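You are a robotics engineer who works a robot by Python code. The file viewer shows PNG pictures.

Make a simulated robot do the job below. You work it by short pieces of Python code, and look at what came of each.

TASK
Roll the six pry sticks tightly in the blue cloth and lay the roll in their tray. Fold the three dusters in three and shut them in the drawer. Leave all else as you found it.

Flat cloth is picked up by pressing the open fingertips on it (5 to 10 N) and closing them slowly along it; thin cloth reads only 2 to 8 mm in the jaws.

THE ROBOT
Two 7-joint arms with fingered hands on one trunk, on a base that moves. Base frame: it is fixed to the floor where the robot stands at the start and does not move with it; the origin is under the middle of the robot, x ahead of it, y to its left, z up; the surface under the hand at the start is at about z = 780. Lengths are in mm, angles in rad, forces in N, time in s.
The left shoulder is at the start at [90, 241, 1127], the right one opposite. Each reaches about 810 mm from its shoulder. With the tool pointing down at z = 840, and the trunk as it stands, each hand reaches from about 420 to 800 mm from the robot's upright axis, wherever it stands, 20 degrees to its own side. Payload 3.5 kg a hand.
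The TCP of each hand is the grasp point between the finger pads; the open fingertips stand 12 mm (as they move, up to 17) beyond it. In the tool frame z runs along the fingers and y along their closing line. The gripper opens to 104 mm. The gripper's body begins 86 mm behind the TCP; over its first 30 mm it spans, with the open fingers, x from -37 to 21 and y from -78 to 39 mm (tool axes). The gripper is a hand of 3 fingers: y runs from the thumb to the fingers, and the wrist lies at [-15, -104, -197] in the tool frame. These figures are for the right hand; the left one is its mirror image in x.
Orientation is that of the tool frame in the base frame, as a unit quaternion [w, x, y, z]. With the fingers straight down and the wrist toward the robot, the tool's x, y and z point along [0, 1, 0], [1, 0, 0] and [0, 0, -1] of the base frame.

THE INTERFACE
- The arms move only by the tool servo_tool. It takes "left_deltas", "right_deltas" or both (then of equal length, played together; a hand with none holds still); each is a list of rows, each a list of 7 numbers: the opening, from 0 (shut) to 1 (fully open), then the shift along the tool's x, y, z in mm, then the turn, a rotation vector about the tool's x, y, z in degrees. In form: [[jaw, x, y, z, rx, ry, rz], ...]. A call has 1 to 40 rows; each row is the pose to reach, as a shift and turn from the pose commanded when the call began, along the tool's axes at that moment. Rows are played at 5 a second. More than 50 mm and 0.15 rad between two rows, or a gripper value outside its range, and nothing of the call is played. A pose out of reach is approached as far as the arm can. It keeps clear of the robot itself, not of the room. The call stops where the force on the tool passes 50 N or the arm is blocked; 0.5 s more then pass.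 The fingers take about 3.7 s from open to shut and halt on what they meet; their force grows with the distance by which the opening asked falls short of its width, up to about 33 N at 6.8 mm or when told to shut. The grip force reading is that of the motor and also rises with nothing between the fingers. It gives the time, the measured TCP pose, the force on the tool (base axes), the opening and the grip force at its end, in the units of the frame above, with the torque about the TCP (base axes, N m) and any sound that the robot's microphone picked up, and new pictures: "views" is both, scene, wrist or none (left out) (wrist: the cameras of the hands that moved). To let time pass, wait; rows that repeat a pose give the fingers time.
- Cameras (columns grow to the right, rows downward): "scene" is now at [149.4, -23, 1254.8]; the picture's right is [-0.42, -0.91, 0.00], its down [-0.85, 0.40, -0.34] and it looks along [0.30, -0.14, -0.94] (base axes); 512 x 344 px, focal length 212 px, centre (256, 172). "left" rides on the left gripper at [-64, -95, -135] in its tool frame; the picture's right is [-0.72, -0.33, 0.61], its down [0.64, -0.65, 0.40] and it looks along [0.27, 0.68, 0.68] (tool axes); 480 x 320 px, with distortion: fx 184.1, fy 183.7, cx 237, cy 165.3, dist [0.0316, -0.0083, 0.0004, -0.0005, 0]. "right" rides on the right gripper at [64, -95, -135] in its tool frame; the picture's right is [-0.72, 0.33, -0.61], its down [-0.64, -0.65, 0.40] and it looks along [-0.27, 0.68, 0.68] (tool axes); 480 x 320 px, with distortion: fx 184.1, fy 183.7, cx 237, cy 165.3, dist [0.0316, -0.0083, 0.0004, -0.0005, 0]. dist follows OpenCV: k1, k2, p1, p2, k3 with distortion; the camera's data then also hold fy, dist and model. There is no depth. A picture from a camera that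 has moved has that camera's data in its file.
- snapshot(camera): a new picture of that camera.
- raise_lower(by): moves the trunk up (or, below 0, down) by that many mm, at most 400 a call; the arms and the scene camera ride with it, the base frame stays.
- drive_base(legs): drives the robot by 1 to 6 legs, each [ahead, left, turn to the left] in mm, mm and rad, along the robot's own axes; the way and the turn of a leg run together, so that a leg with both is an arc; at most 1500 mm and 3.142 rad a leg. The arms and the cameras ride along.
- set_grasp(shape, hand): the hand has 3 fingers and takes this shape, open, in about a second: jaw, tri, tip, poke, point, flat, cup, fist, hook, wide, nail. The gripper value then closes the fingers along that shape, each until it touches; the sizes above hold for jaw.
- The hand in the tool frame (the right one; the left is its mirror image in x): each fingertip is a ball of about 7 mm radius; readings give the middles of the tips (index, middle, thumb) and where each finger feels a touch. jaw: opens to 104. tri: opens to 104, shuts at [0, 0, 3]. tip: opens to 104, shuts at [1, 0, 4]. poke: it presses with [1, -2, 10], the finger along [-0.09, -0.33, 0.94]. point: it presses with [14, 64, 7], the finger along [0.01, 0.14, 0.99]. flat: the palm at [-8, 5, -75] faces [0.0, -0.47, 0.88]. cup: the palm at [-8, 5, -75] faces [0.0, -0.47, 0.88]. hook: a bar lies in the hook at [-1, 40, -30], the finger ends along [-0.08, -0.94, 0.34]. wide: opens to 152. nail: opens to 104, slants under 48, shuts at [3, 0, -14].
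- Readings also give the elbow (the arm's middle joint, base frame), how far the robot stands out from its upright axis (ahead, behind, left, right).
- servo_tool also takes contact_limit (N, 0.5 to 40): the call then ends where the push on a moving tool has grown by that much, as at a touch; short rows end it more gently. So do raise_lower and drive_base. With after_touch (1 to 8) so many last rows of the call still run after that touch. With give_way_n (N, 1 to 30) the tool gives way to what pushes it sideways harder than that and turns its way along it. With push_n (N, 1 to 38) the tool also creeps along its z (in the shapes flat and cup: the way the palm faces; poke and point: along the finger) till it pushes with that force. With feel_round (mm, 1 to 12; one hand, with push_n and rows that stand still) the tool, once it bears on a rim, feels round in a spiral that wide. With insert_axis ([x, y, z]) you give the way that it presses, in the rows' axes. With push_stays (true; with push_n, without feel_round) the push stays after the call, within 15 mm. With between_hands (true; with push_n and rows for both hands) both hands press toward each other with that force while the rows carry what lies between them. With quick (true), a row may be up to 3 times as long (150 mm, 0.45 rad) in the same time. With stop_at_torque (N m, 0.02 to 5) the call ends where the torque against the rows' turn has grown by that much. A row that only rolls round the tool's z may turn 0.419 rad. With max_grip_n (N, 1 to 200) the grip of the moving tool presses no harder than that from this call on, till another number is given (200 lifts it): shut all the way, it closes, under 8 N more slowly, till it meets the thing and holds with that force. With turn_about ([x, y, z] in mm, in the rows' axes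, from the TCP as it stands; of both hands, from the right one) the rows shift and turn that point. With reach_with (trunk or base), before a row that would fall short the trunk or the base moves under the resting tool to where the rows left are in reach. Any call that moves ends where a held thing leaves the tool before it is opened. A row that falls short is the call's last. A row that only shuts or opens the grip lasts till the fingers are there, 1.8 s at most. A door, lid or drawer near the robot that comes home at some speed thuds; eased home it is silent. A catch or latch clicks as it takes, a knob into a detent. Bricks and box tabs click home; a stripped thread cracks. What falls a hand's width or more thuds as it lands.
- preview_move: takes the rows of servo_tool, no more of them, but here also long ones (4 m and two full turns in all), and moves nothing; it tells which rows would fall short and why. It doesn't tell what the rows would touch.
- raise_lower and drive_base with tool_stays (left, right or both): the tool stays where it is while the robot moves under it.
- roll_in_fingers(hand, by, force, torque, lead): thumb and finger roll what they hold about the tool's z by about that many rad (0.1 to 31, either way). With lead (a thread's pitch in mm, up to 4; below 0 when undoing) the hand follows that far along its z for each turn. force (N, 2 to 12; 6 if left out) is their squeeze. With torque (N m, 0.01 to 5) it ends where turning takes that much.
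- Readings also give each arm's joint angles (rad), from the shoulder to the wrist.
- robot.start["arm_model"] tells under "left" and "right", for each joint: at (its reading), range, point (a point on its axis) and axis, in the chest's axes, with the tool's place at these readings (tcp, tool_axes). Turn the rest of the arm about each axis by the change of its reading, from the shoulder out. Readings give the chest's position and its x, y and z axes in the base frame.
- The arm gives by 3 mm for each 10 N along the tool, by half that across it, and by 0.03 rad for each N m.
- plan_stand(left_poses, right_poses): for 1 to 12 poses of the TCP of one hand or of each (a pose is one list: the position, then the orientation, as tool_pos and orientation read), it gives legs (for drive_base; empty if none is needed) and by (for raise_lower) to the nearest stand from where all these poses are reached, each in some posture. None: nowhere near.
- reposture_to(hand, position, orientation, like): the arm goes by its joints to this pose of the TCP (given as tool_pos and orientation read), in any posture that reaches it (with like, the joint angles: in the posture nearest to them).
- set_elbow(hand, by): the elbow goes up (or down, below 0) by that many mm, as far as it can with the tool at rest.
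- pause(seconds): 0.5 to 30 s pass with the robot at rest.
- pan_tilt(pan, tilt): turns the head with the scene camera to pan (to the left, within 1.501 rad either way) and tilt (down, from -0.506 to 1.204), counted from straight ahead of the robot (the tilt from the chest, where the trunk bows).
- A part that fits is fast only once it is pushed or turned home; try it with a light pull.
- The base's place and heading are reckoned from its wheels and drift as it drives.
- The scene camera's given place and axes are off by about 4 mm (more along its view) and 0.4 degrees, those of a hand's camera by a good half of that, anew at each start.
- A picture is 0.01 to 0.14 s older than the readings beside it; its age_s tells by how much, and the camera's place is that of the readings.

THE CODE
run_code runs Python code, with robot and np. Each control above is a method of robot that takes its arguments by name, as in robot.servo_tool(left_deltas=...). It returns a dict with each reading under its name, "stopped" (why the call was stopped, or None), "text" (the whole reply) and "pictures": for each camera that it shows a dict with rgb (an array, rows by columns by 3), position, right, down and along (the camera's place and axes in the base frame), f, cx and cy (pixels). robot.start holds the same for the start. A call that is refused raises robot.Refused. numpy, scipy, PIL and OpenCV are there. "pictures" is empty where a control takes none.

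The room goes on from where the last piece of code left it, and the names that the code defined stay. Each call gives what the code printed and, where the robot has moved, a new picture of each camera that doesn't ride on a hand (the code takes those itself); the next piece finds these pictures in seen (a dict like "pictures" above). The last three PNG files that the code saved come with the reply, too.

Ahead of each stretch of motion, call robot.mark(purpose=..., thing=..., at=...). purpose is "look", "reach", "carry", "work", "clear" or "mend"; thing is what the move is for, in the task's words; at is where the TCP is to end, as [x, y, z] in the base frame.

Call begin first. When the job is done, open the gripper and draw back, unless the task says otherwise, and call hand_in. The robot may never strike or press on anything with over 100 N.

Request:
begin()

```text
The code runs in /workdir/runs/start0.
time: 0.0
left_tool_pos: [563.0, 68.4, 980.0]
left_orientation: [0.0, 0.706, 0.708, 0.0]
left_contact_force: [0.0, 0.0, 0.0]
left_torque: [0.0, 0.0, 0.0]
left_finger_gap: 103.8
left_grip_force: 0.2
left_shape: jaw
left_fingertips: [[-6.0, 57.7, 3.3], [10.8, 58.4, 4.2], [0.2, -58.6, 1.7]]
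left_joint angles: [1.602, 0.41, -1.204, 1.81, 0.853, -1.707, 1.21]
left_elbow: [375.0, 336.0, 1090.0]
right_tool_pos: [366.1, -345.8, 822.2]
right_orientation: [0.0, 0.706, 0.708, 0.0]
right_contact_force: [0.0, 0.0, 0.0]
right_torque: [0.0, 0.0, 0.0]
right_finger_gap: 103.5
right_grip_force: 0.0
right_shape: jaw
right_fingertips: [[6.0, 58.4, 2.7], [-11.0, 58.9, 3.8], [0.7, -58.6, 2.0]]
right_joint angles: [-0.33, 0.834, 0.358, 2.508, 0.656, -1.326, 0.49]
right_elbow: [15.0, -471.0, 945.0]
trunk travel left (down, up): [-225.0, 529.0]
robot x, y, heading: [2.1, -2.2, -0.0]
stands out: [640.0, 240.0, 400.0, 550.0]
chest position: [70.2, -0.0, 1131.4]
chest axes: [[0.9808, 0.0, -0.195], [0.0, 1.0, 0.0], [0.195, 0.0, 0.9808]]
head pan, tilt: [-0.438, 1.229]
at 0 s; pictures: scene
```

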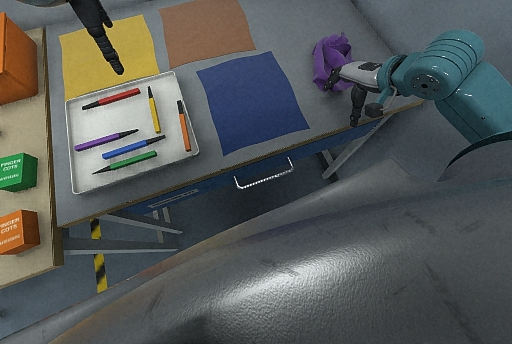

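```python
import numpy as np, cv2, json
from PIL import Image
print(robot.start.keys())
print(robot.start['text'])
print(json.dumps(robot.start['arm_model'], default=lambda o: o.tolist()))
def save(p, name, s=3):
    im = Image.fromarray(p['rgb']); im = im.resize((im.width*s, im.height*s), Image.LANCZOS); im.save(name)
P={}
for c in ['scene','left','right']:
    r = robot.snapshot(camera=c)
    print(r.keys())
    P[c]=r['pictures'][c]
    print({k:v for k,v in P[c].items() if k!='rgb'})
    save(P[c], c+'0.png')
```

```text
dict_keys(['stopped', 'text', 'time', 'left_tool_pos', 'left_orientation', 'left_contact_force', 'left_torque', 'left_finger_gap', 'left_grip_force', 'left_shape', 'left_fingertips', 'left_joint angles', 'left_elbow', 'right_tool_pos', 'right_orientation', 'right_contact_force', 'right_torque', 'right_finger_gap', 'right_grip_force', 'right_shape', 'right_fingertips', 'right_joint angles', 'right_elbow', 'trunk travel left (down, up)', 'robot x, y, heading', 'stands out', 'chest position', 'chest axes', 'head pan, tilt', 'pictures', 'arm_model'])
time: 0.0
left_tool_pos: [563.0, 68.4, 980.0]
left_orientation: [0.0, 0.706, 0.708, 0.0]
left_contact_force: [0.0, 0.0, 0.0]
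left_torque: [0.0, 0.0, 0.0]
left_finger_gap: 103.8
left_grip_force: 0.2
left_shape: jaw
left_fingertips: [[-6.0, 57.7, 3.3], [10.8, 58.4, 4.2], [0.2, -58.6, 1.7]]
left_joint angles: [1.602, 0.41, -1.204, 1.81, 0.853, -1.707, 1.21]
left_elbow: [375.0, 336.0, 1090.0]
right_tool_pos: [366.1, -345.8, 822.2]
right_orientation: [0.0, 0.706, 0.708, 0.0]
right_contact_force: [0.0, 0.0, 0.0]
right_torque: [0.0, 0.0, 0.0]
right_finger_gap: 103.5
right_grip_force: 0.0
right_shape: jaw
right_fingertips: [[6.0, 58.4, 2.7], [-11.0, 58.9, 3.8], [0.7, -58.6, 2.0]]
right_joint angles: [-0.33, 0.834, 0.358, 2.508, 0.656, -1.326, 0.49]
right_elbow: [15.0, -471.0, 945.0]
trunk travel left (down, up): [-225.0, 529.0]
robot x, y, heading: [2.1, -2.2, -0.0]
stands out: [640.0, 240.0, 400.0, 550.0]
chest position: [70.2, -0.0, 1131.4]
chest axes: [[0.9808, 0.0, -0.195], [0.0, 1.0, 0.0], [0.195, 0.0, 0.9808]]
head pan, tilt: [-0.438, 1.229]
{"left": {"at": [1.60204, 0.40963, -1.20463, 1.81026, 0.85277, -1.70728, 1.20934], "range": [[-1.15192, 2.96706], [-0.40143, 2.56563], [-2.56563, 2.56563], [0.03491, 2.51327], [-2.86234, 2.86234], [-2.00713, 2.00713], [-3.00197, 3.00197]], "point": [[20.0, 173.5, 0.0], [20.0, 240.5, 0.0], [103.0, 276.5, 2.6], [306.9, 336.0, 19.3], [346.8, 258.8, 53.9], [371.9, 83.4, 120.6], [412.9, 83.4, 84.0]], "axis": [[0.0, -1.0, 0.0], [-0.0312, 0.0, 0.9995], [-0.9168, -0.3982, -0.0286], [0.1717, -0.3285, -0.9288], [-0.1328, 0.9265, -0.3522], [-0.6222, -0.3545, -0.698], [-0.7463, -0.0007, 0.6656]], "slides": [false, false, false, false, false, false, false], "tcp": [512.9, 68.4, -52.4], "tool_axes": [[-0.0012, 1.0, -0.0002], [0.9807, 0.0012, 0.1955], [0.1955, 0.0, -0.9807]]}, "right": {"at": [-0.32969, 0.83357, 0.35762, 2.50874, 0.65677, -1.32732, 0.48974], "range": [[-1.15192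, 2.96706], [-0.40143, 2.56563], [-2.56563, 2.56563], [0.03491, 2.51327], [-2.86234, 2.86234], [-2.00713, 2.00713], [-3.00197, 3.00197]], "point": [[20.0, -173.5, 0.0], [20.0, -240.5, 0.0], [0.3, -307.5, -57.6], [-17.8, -470.6, -193.5], [67.8, -447.8, -163.0], [209.6, -361.2, -72.5], [250.7, -361.1, -109.1]], "axis": [[0.0, -1.0, 0.0], [-0.9461, 0.0, 0.3238], [-0.2177, -0.7403, -0.6361], [-0.1066, -0.6297, 0.7694], [0.7494, 0.4577, 0.4785], [0.3145, -0.8819, 0.3511], [0.7462, 0.0011, -0.6658]], "slides": [false, false, false, false, false, false, false], "tcp": [350.5, -345.8, -245.5], "tool_axes": [[-0.0015, 1.0, 0.0], [0.9808, 0.0015, 0.1953], [0.1953, 0.0003, -0.9808]]}}
dict_keys(['stopped', 'text', 'taken', 'pictures'])
{'position': array([ 149.4,  -23. , 1254.8]), 'right': array([-0.4249, -0.9052,  0.    ]), 'down': array([-0.8529,  0.4004, -0.335 ]), 'along': array([ 0.3033, -0.1424, -0.9422]), 'f': 212.2, 'cx': 256.0, 'cy': 172.0, 'age_s': 0.123}
dict_keys(['stopped', 'text', 'taken', 'pictures'])
{'position': array([ 469. ,    4.3, 1114.5]), 'right': array([-0.3248, -0.7186, -0.6149]), 'down': array([-0.6524,  0.641 , -0.4044]), 'along': array([ 0.6848,  0.2698, -0.677 ]), 'f': 184.1, 'cx': 237.0, 'cy': 165.3, 'fy': 183.7, 'dist': array([ 0.0316, -0.0083,  0.0004, -0.0005,  0.    ]), 'model': 'radial', 'age_s': 0.127}
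dict_keys(['stopped', 'text', 'taken', 'pictures'])
{'position': array([ 271.3, -282.5,  957. ]), 'right': array([ 0.3259, -0.7201,  0.6126]), 'down': array([-0.6517, -0.6405, -0.4063]), 'along': array([ 0.685 , -0.2668, -0.6779]), 'f': 184.1, 'cx': 237.0, 'cy': 165.3, 'fy': 183.7, 'dist': array([ 0.0316, -0.0083,  0.0004, -0.0005,  0.    ]), 'model': 'radial', 'age_s': 0.097}
at 0 s; pictures: scene0.png, left0.png, right0.png
```

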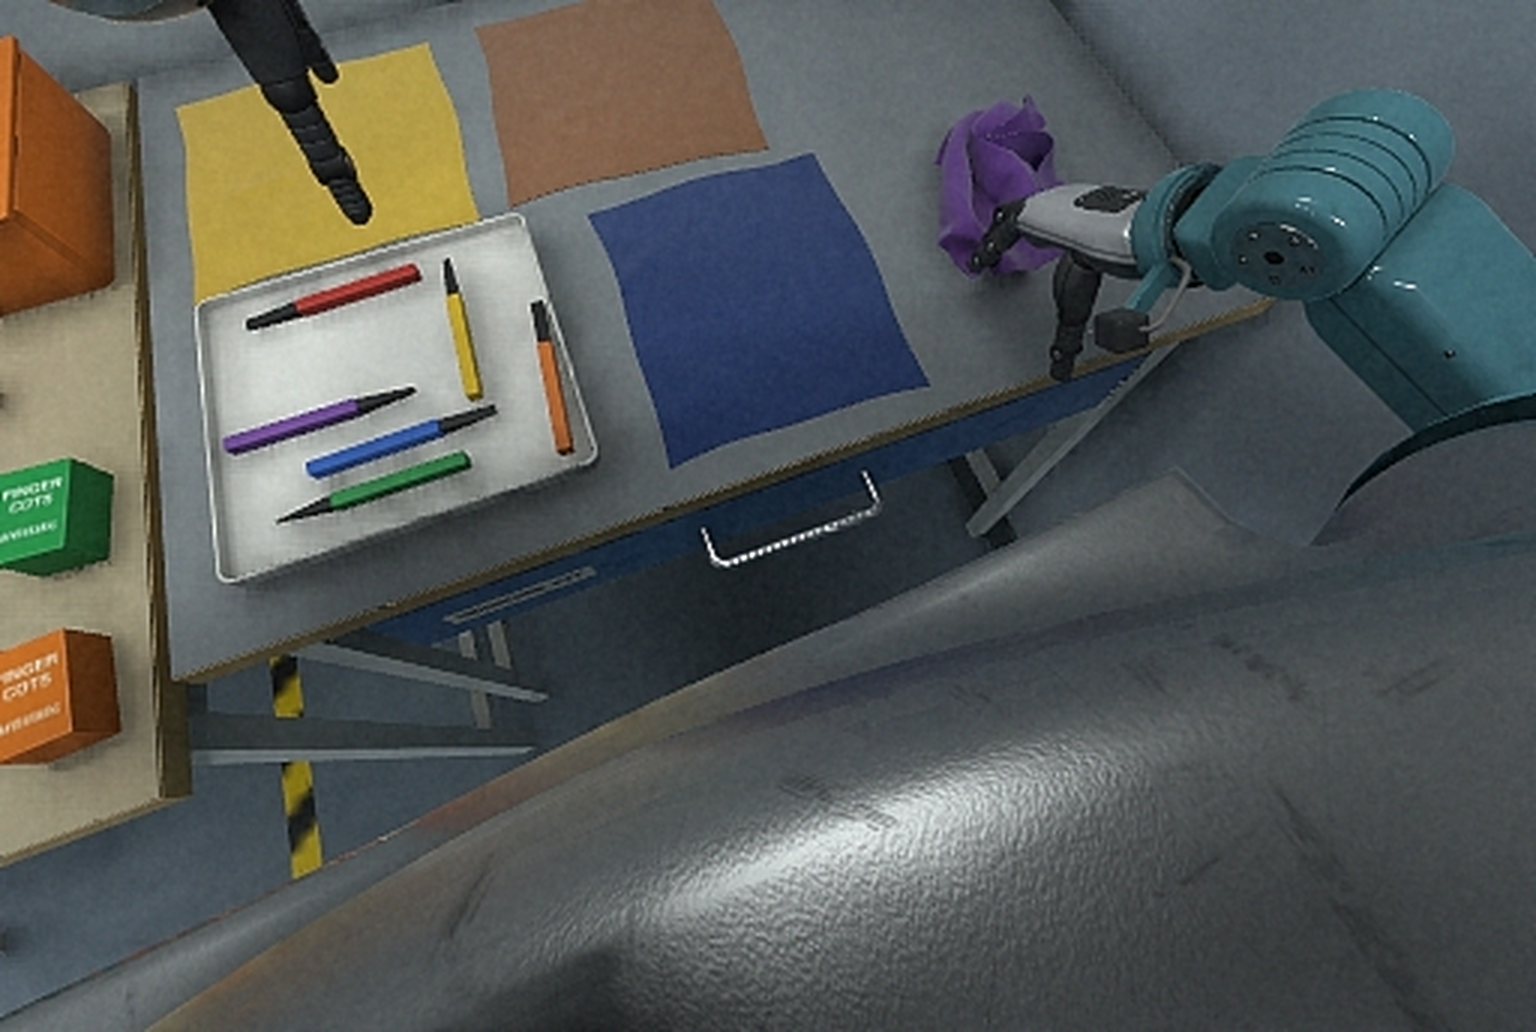

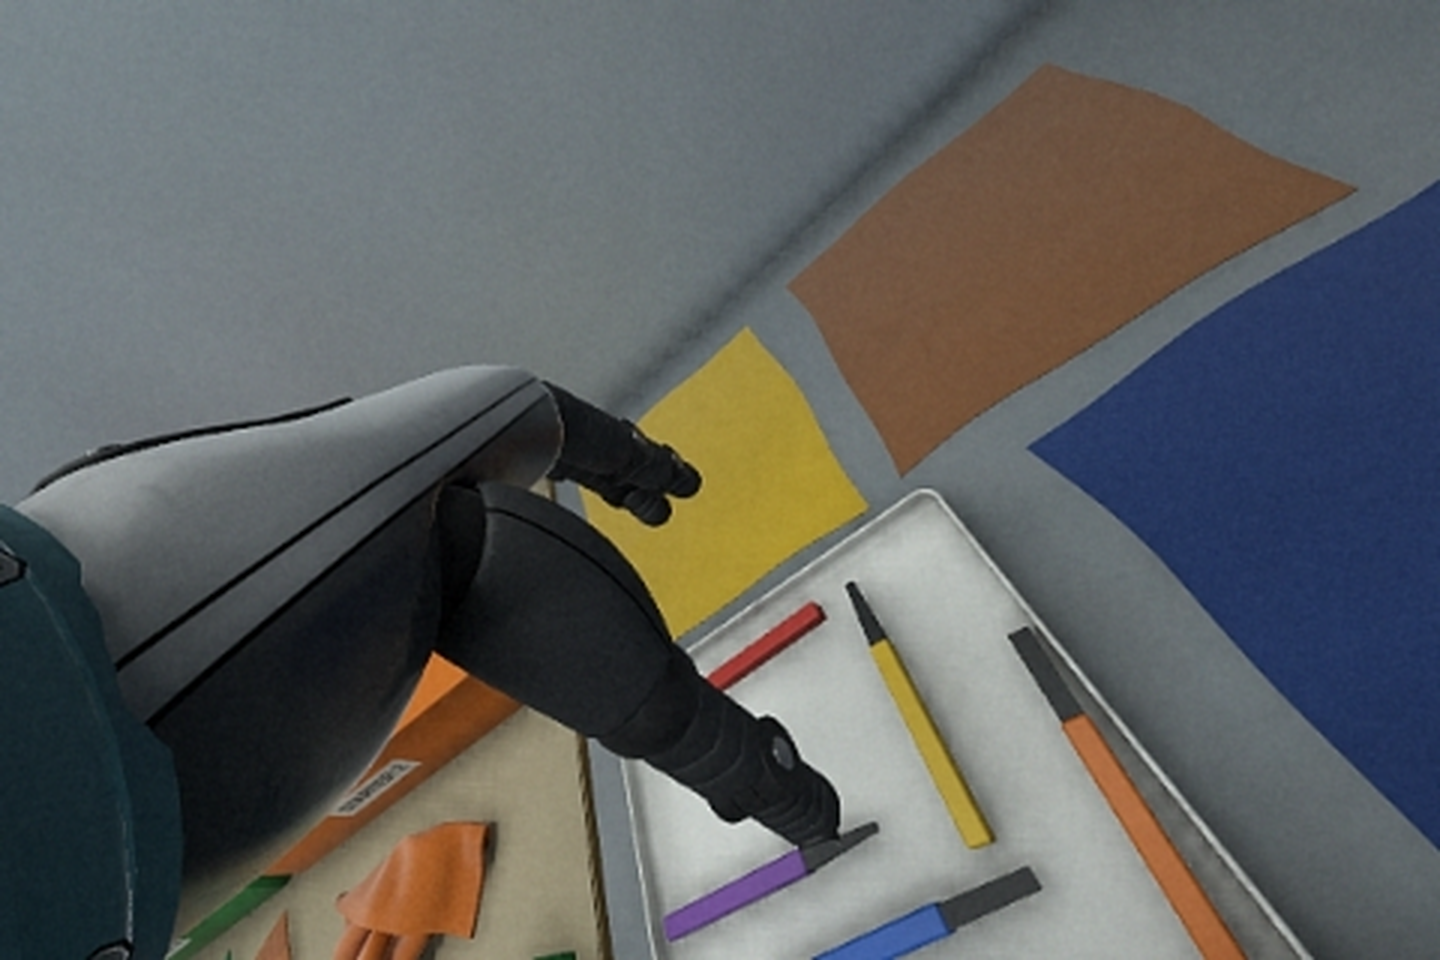

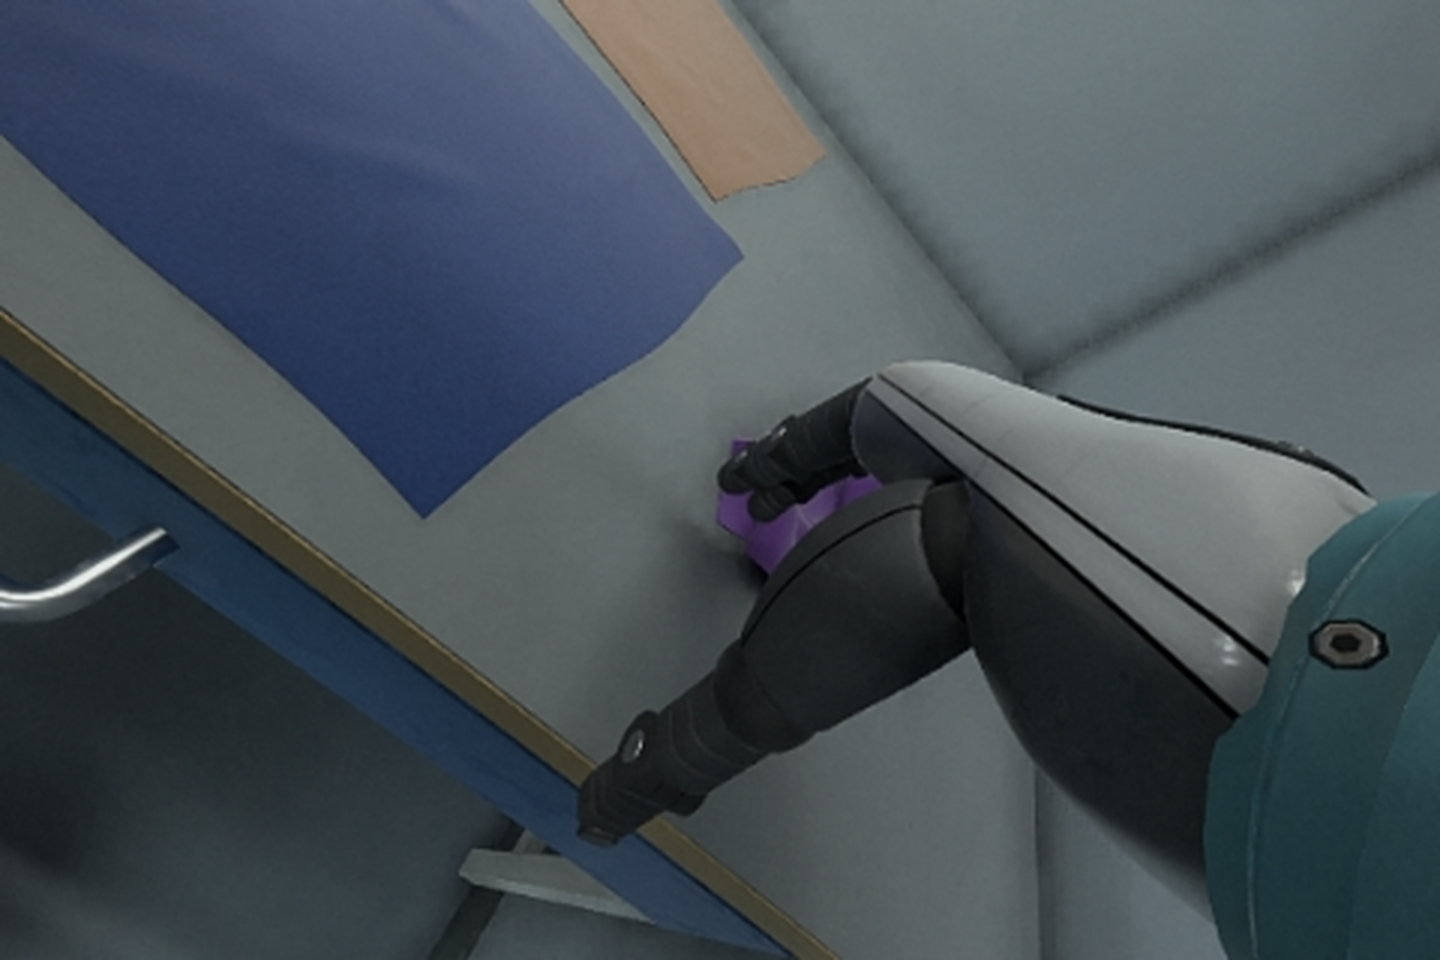

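```python
from scipy.spatial.transform import Rotation as Rot, Slerp
from PIL import ImageDraw
def proj(p, X):
    X=np.asarray(X,float); d=X-p['position']
    x=d@p['right']; y=d@p['down']; z=d@p['along']
    z=np.where(z>1e-3,z,np.nan)
    a=x/z; b=y/z
    if 'dist' in p:
        k1,k2,p1,p2,k3=p['dist']; r2=a*a+b*b
        r2c=np.where(r2<3.5,r2,np.nan)
        s=1+k1*r2c+k2*r2c**2+k3*r2c**3
        a,b=a*s+2*p1*a*b+p2*(r2+2*a*a), b*s+p1*(r2+2*b*b)+2*p2*a*b
    return np.stack([p['f']*a+p['cx'], p.get('fy',p['f'])*b+p['cy']],-1)
def ray(p,u,v):
    a=(u-p['cx'])/p['f']; b=(v-p['cy'])/p.get('fy',p['f'])
    if 'dist' in p:
        K=np.array([[p['f'],0,p['cx']],[0,p['fy'],p['cy']],[0,0,1.]])
        a,b=cv2.undistortPoints(np.array([[[u,v]]],float),K,np.array(p['dist'],float))[0,0]
    d=a*p['right']+b*p['down']+p['along']; return d/np.linalg.norm(d)
def onz(p,u,v,z=780):
    d=ray(p,u,v); return p['position']+d*(z-p['position'][2])/d[2]
def tri(obs):
    A=np.zeros((3,3)); b=np.zeros(3)
    for p,u,v in obs:
        d=ray(p,u,v); M=np.eye(3)-np.outer(d,d); A+=M; b+=M@p['position']
    X=np.linalg.solve(A,b)
    res=[np.linalg.norm(np.cross(X-p['position'],ray(p,u,v))) for p,u,v in obs]
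    return X,np.round(res,1)
def top(p,name,xr=(250,950),yr=(-650,450),z=780,s=1.3,grid=50,marks=None):
    H=int((xr[1]-xr[0])*s); W=int((yr[1]-yr[0])*s)
    xs=xr[1]-(np.arange(H)+.5)/s; ys=yr[1]-(np.arange(W)+.5)/s
    X=np.stack(list(np.meshgrid(xs,ys,indexing='ij'))+[np.full((H,W),float(z))],-1)
    uv=np.nan_to_num(proj(p,X),nan=-100).astype(np.float32)
    im=cv2.remap(p['rgb'],uv[...,0],uv[...,1],cv2.INTER_CUBIC)
    I=Image.fromarray(im); 
    if name:
        I=I.convert('RGBA'); ov=Image.new('RGBA',I.size,(0,0,0,0)); d=ImageDraw.Draw(ov)
        if grid:
            for x in range(int(np.ceil(xr[0]/grid))*grid,int(xr[1]),grid):
                r=(xr[1]-x)*s; d.line([(0,r),(W,r)],fill=(255,255,255,70)); d.text((2,r-11),str(x),fill=(255,255,0,255))
            for y in range(int(np.ceil(yr[0]/grid))*grid,int(yr[1]),grid):
                c=(yr[1]-y)*s; d.line([(c,0),(c,H)],fill=(255,255,255,70)); d.text((c+2,2),str(y),fill=(255,255,0,255))
        for m in (marks or []):
            c=(yr[1]-m[1])*s; r=(xr[1]-m[0])*s; d.ellipse([c-3,r-3,c+3,r+3],outline=(255,0,0,255))
        Image.alpha_composite(I,ov).convert('RGB').save(name)
    return im
for c in P: top(P[c],'top_'+c+'.png')
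s3=lambda u,v:((u+.5)/3-.5,(v+.5)/3-.5)
print('blue far-left',tri([(P['scene'],*s3(588,215)),(P['left'],*s3(1028,447))]))
print('blue far-right',tri([(P['scene'],*s3(813,153)),(P['right'],*s3(745,257))]))
print('blue near-right',tri([(P['scene'],*s3(930,385)),(P['right'],*s3(424,519))]))
print('orange near-right',tri([(P['scene'],*s3(769,148)),(P['right'],*s3(716,202)),(P['left'],*s3(1358,188))]))
print('orange far-left',tri([(P['scene'],*s3(475,27)),(P['left'],*s3(787,288))]))
print('orange near-left',tri([(P['scene'],*s3(511,206)),(P['left'],*s3(901,476))]))
print('handle root right',tri([(P['scene'],*s3(866,473)),(P['right'],*s3(168,540))]))
```

```text
blue far-left (array([668.64719993, -67.6692619 , 762.8264447 ]), array([2.5, 2.5]))
blue far-right (array([ 622.15342745, -293.0415867 ,  790.2747665 ]), array([1.4, 1.4]))
blue near-right (array([ 352.75705685, -268.69291914,  784.18375794]), array([2.2, 2.2]))
orange near-right (array([ 660.13964495, -257.60453738,  781.478993  ]), array([5.5, 3.2, 3.7]))
orange far-left (array([1052.02344087,  -44.82116298,  717.88723324]), array([4.2, 4.2]))
orange near-left (array([ 7.09080662e+02, -2.18766129e-01,  7.65823386e+02]), array([4.7, 4.7]))
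handle root right (array([ 331.81859475, -208.60056198,  700.76668031]), array([2.9, 2.9]))
at 0 s; pictures: top_scene.png, top_left.png, top_right.png
```

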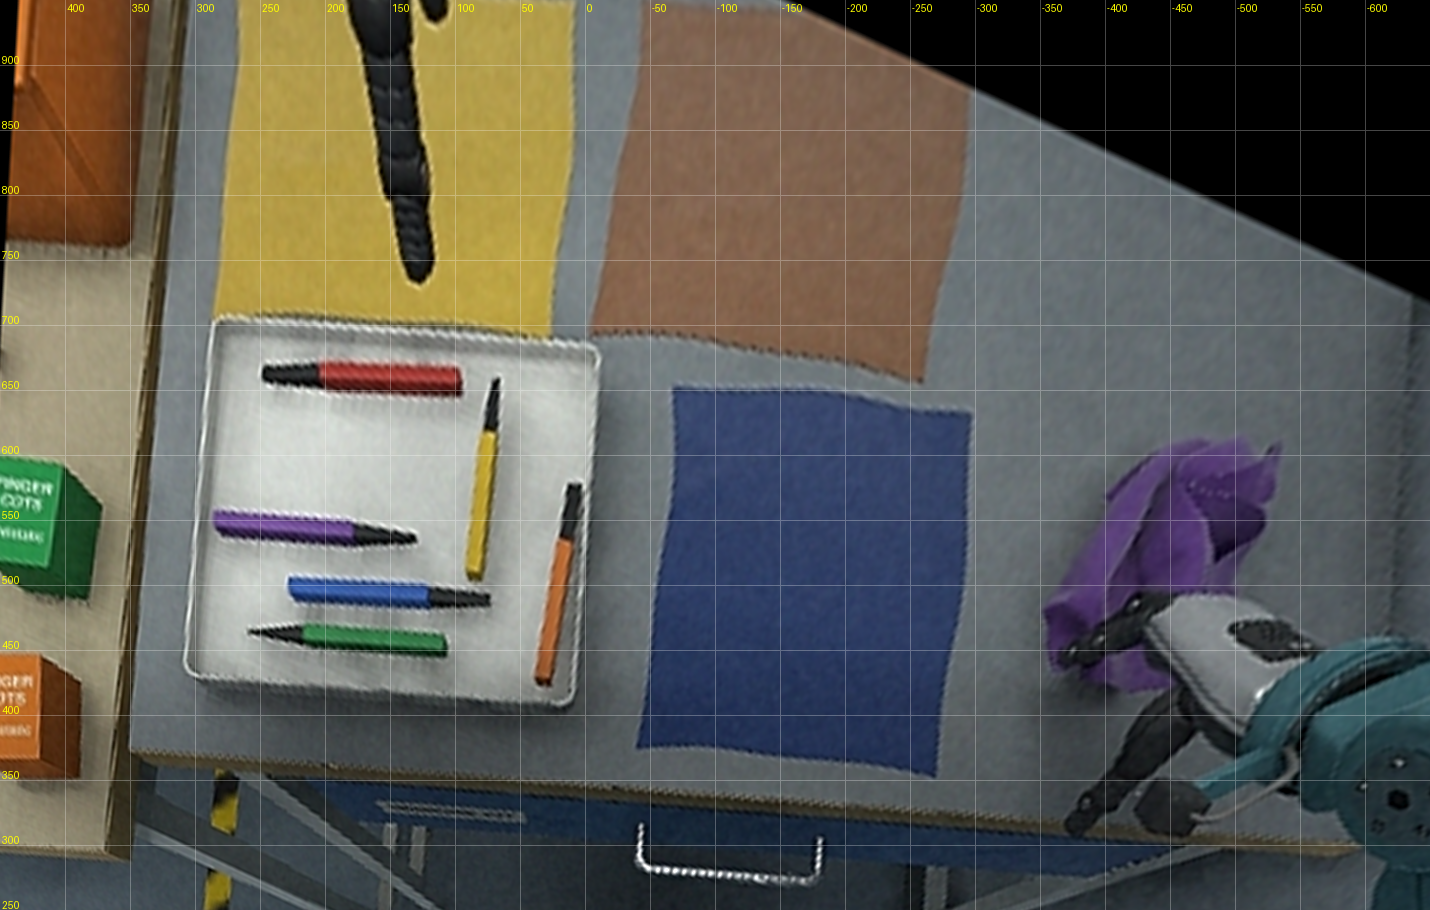

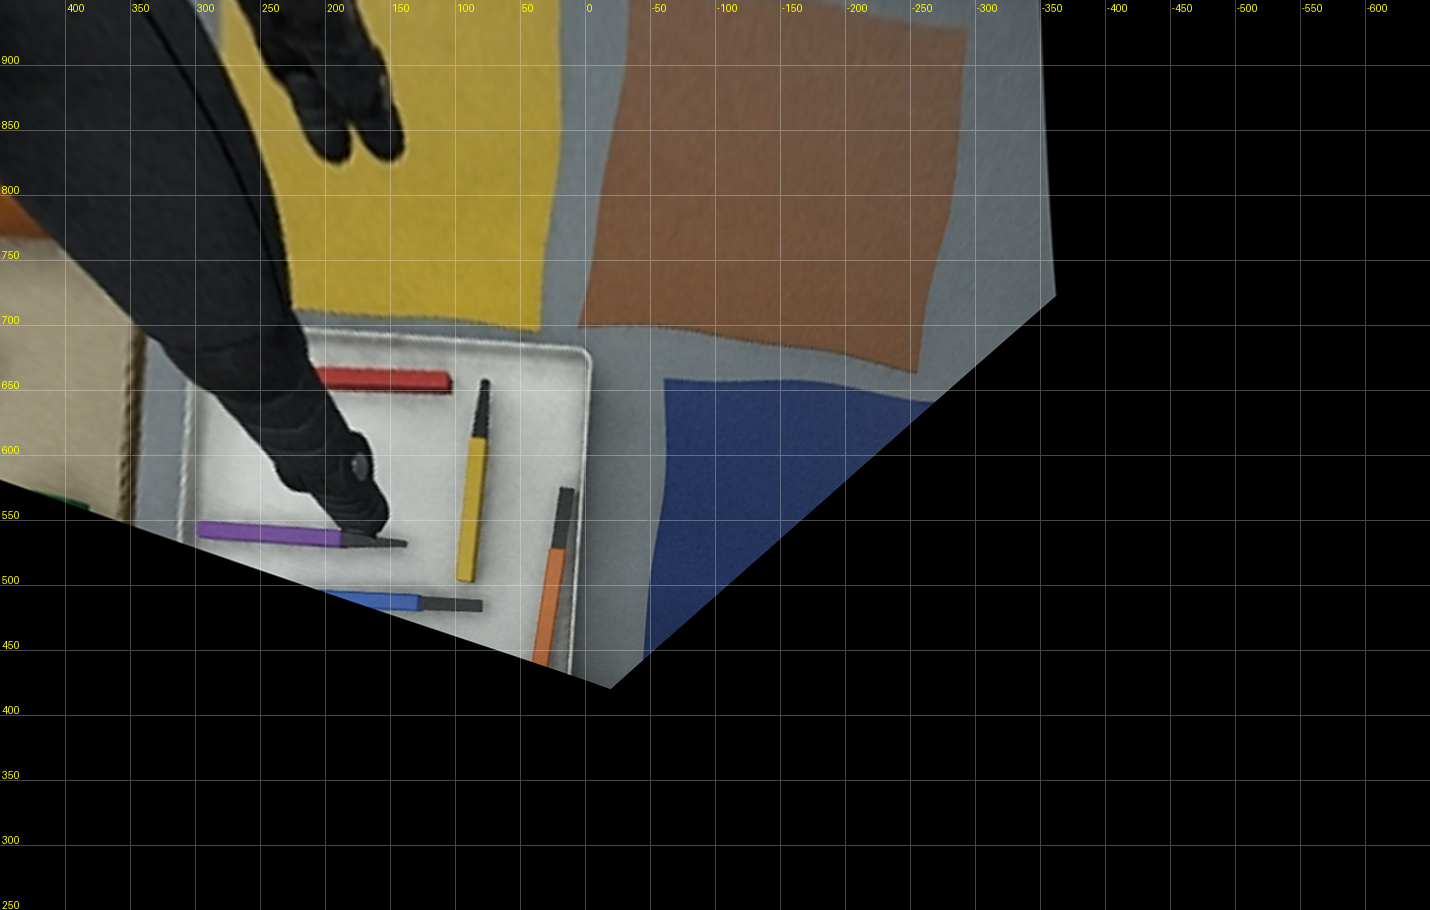

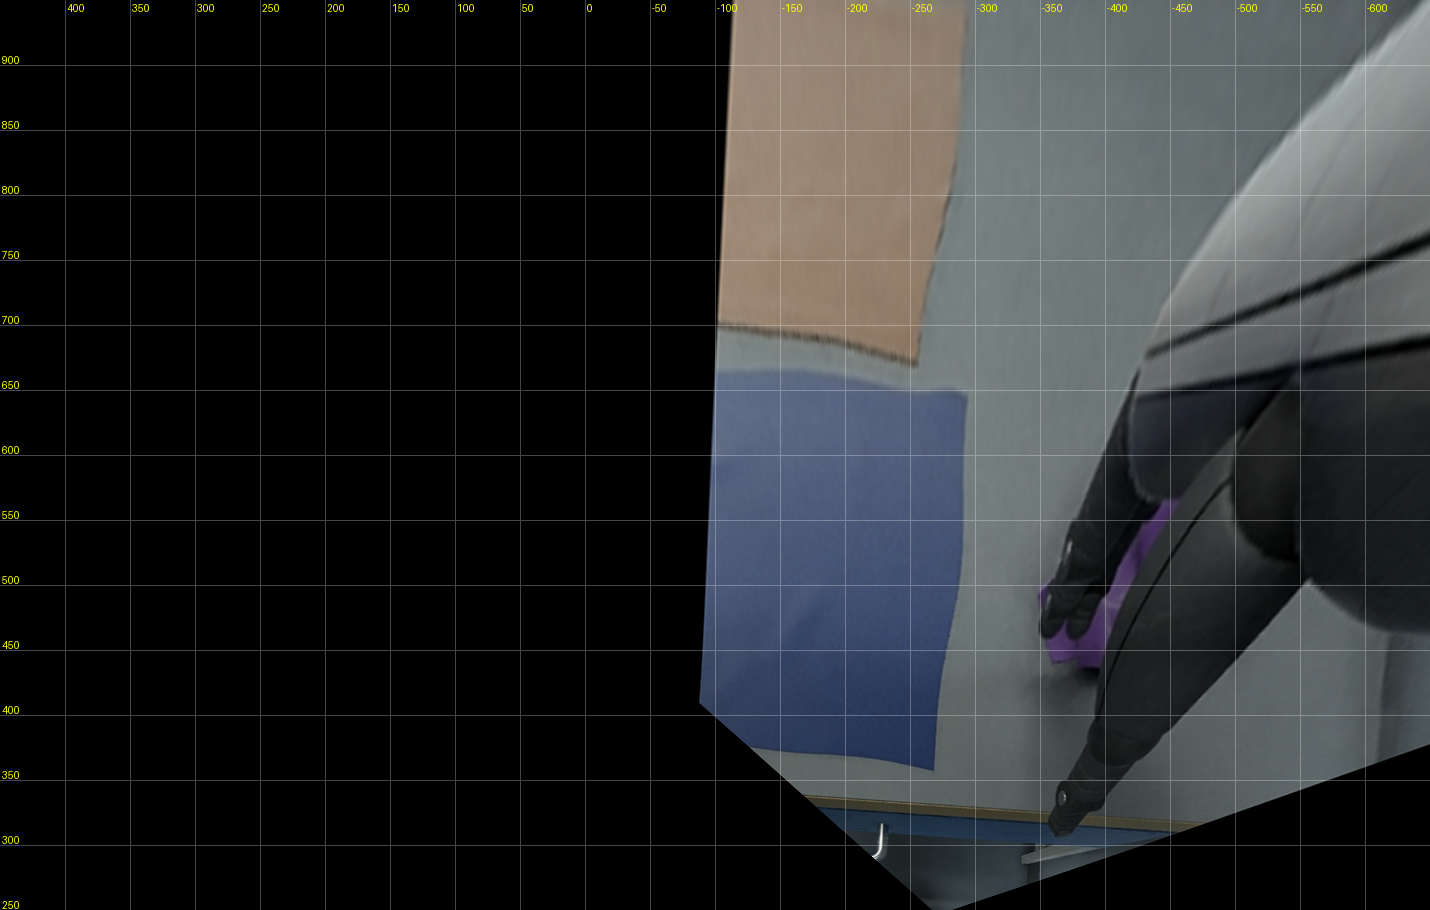

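```python
robot.mark(purpose='look', thing='bench with cloths and tray', at=[366,-346,822])
r=robot.pan_tilt(pan=-0.2, tilt=0.85)
S1=r['pictures']['scene']; save(S1,'scene1.png')
top(S1,'top1.png',xr=(250,1100),yr=(-700,450),s=1.2)
print(r['text'])
```

```text
time: 1.2
left_tool_pos: [563.0, 68.4, 980.0]
left_orientation: [0.0, 0.706, 0.708, 0.0]
left_contact_force: [0.0, 0.0, -0.1]
left_torque: [0.0, -0.01, 0.01]
left_finger_gap: 103.8
left_grip_force: 0.0
left_shape: jaw
left_fingertips: [[-6.0, 57.7, 3.3], [10.8, 58.4, 4.2], [0.2, -58.6, 1.7]]
left_joint angles: [1.602, 0.41, -1.204, 1.81, 0.853, -1.707, 1.21]
left_elbow: [375.0, 336.0, 1090.0]
right_tool_pos: [366.1, -345.8, 822.2]
right_orientation: [0.0, 0.706, 0.708, 0.0]
right_contact_force: [-0.2, 0.0, -0.1]
right_torque: [-0.01, -0.02, 0.0]
right_finger_gap: 103.5
right_grip_force: 0.1
right_shape: jaw
right_fingertips: [[6.0, 58.4, 2.7], [-11.0, 58.9, 3.8], [0.7, -58.6, 2.0]]
right_joint angles: [-0.33, 0.834, 0.358, 2.508, 0.656, -1.326, 0.49]
right_elbow: [15.0, -471.0, 945.0]
trunk travel left (down, up): [-225.0, 529.0]
robot x, y, heading: [2.1, -2.2, -0.0]
stands out: [640.0, 240.0, 400.0, 550.0]
chest position: [70.2, -0.0, 1131.4]
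chest axes: [[0.9808, 0.0, -0.195], [0.0, 1.0, 0.0], [0.195, 0.0, 0.9808]]
head pan, tilt: [-0.199, 0.852]
at 1 s; pictures: scene, scene1.png, top1.png
```

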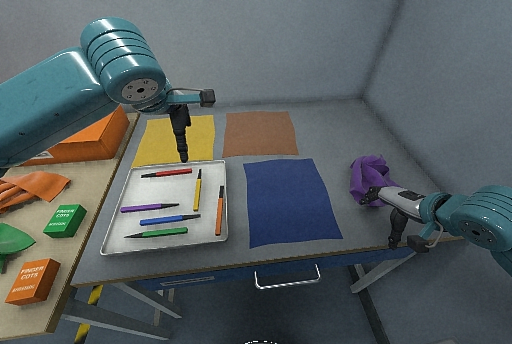

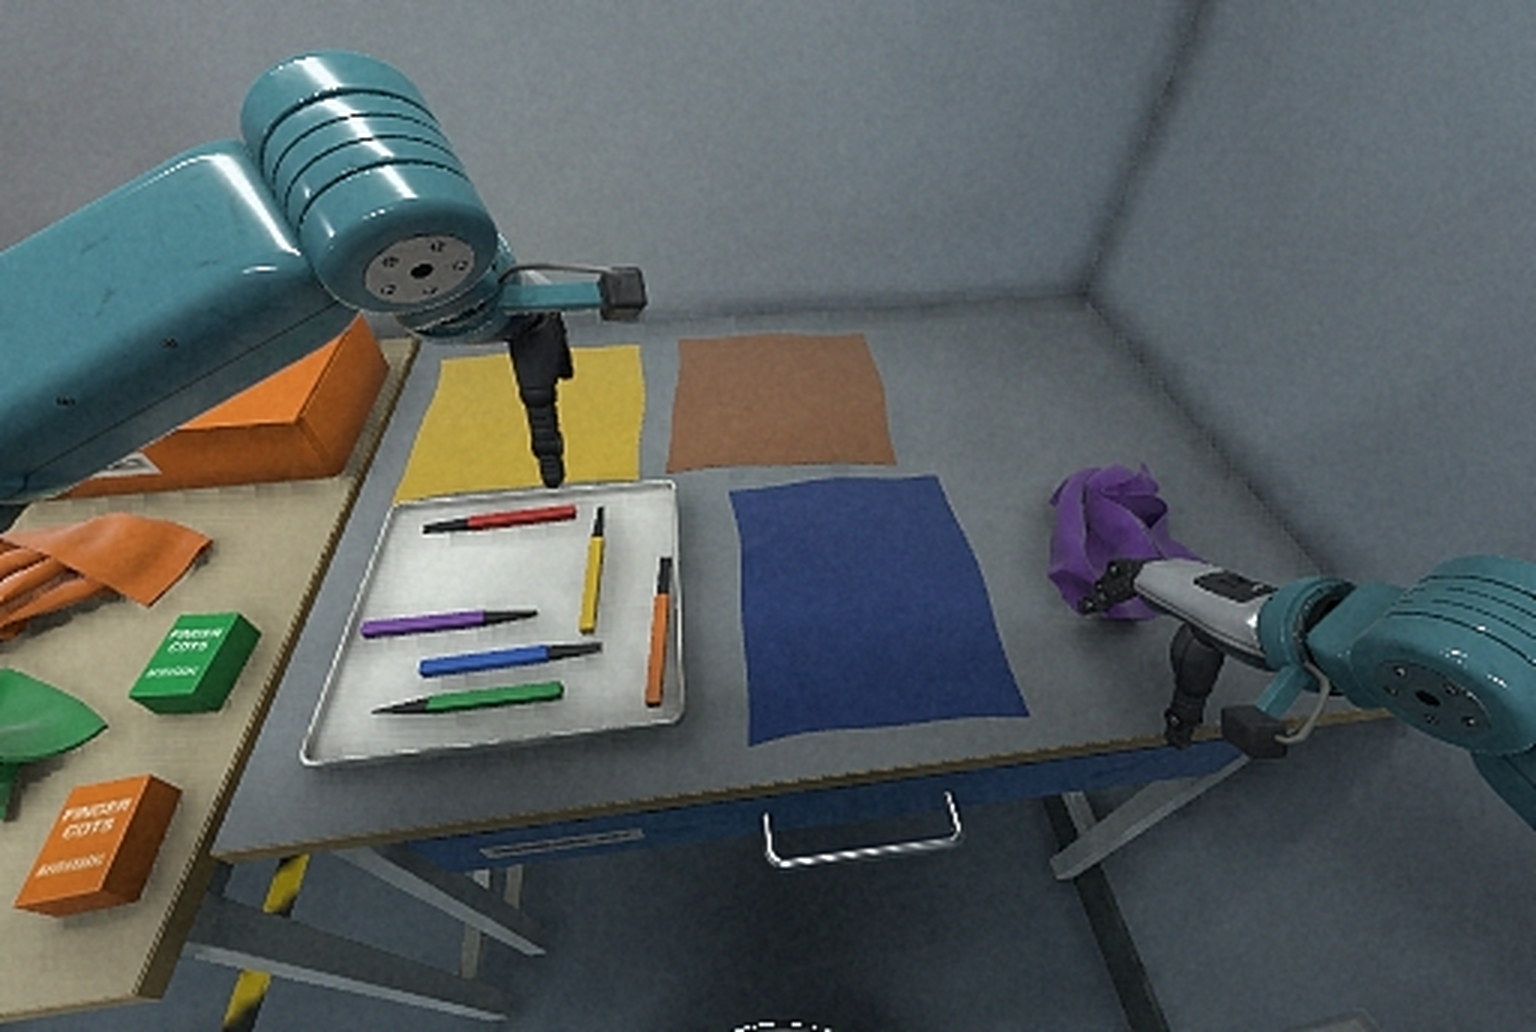

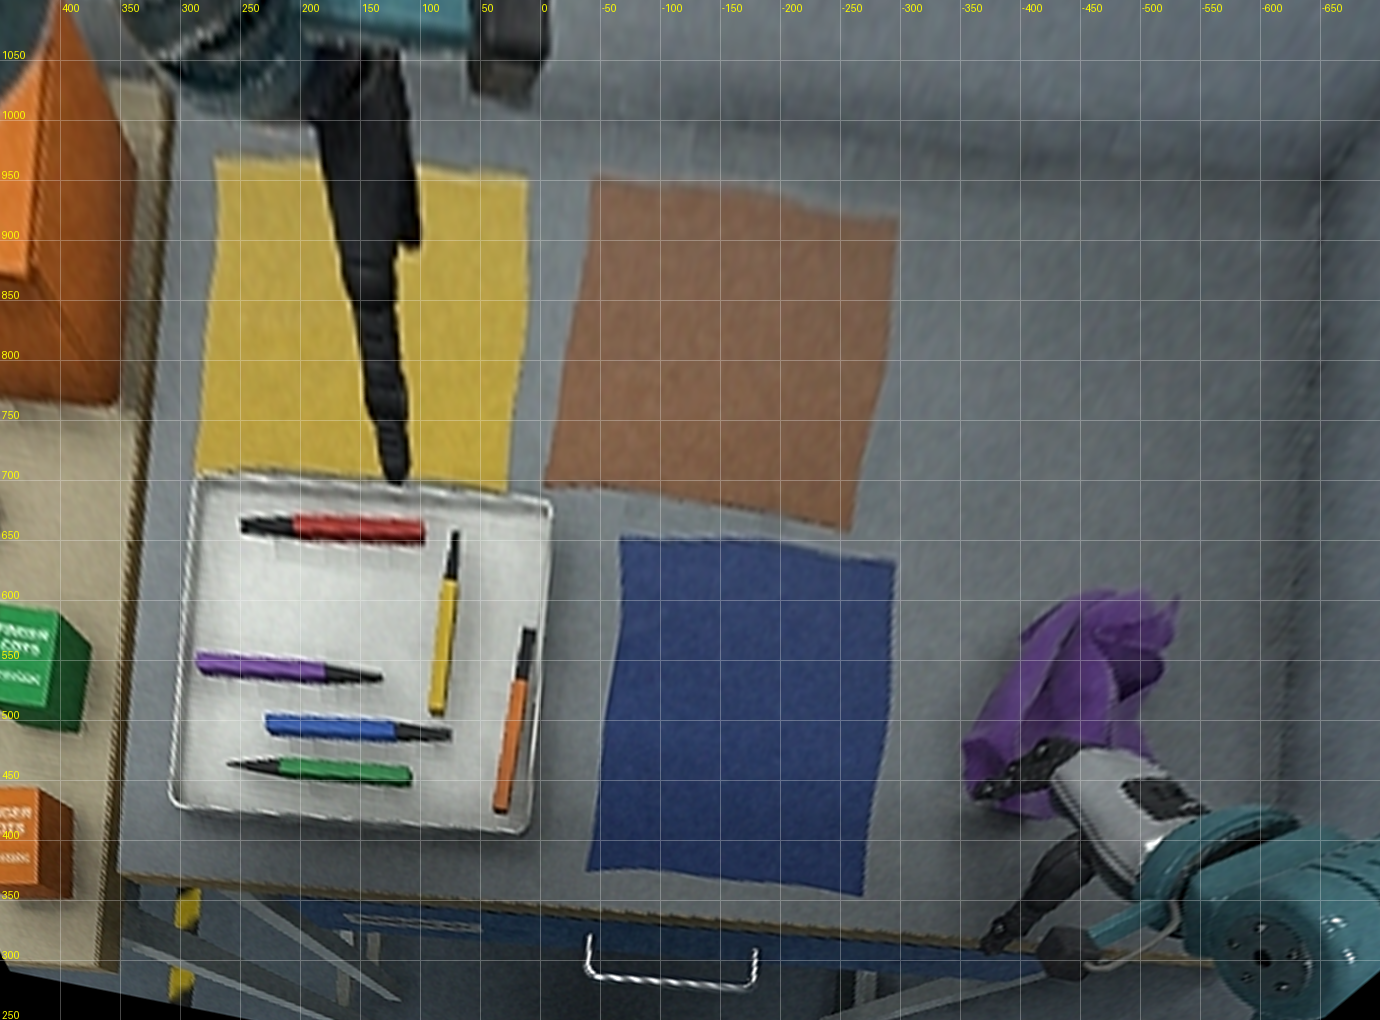

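```python
import time
def crop(p,name,box,s=8):
    im=Image.fromarray(p['rgb']).crop(box); im=im.resize((im.width*s,im.height*s),Image.BICUBIC); im.save(name)
def avg(cam,n=6):
    ps=[robot.snapshot(camera=cam)['pictures'][cam] for _ in range(n)]
    p=dict(ps[-1]); p['rgb']=np.mean([q['rgb'].astype(float) for q in ps],0).round().astype(np.uint8); return p
t=time.time()
L0=avg('left'); S1=avg('scene'); print(time.time()-t)
crop(L0,'a.png',(200,155,440,320),6)
crop(S1,'b.png',(95,150,240,260),10)
crop(S1,'c.png',(330,140,430,220),12)
print(robot.preview_move(left_deltas=[[0.3,50,0,150,0,0,0]]))
```

```text
2.1848697662353516
{'stopped': None, 'text': 'every row is in reach\nleft fingertips at the last pose, as now bent (base frame): [[621.0, 112.0, 827.0], [622.0, 129.0, 826.0], [504.0, 118.0, 828.0]]', 'every row is in reach': '', 'left fingertips at the last pose, as now bent (base frame)': [[621.0, 112.0, 827.0], [622.0, 129.0, 826.0], [504.0, 118.0, 828.0]], 'pictures': {}}
at 1 s; pictures: scene, a.png, b.png, c.png
```

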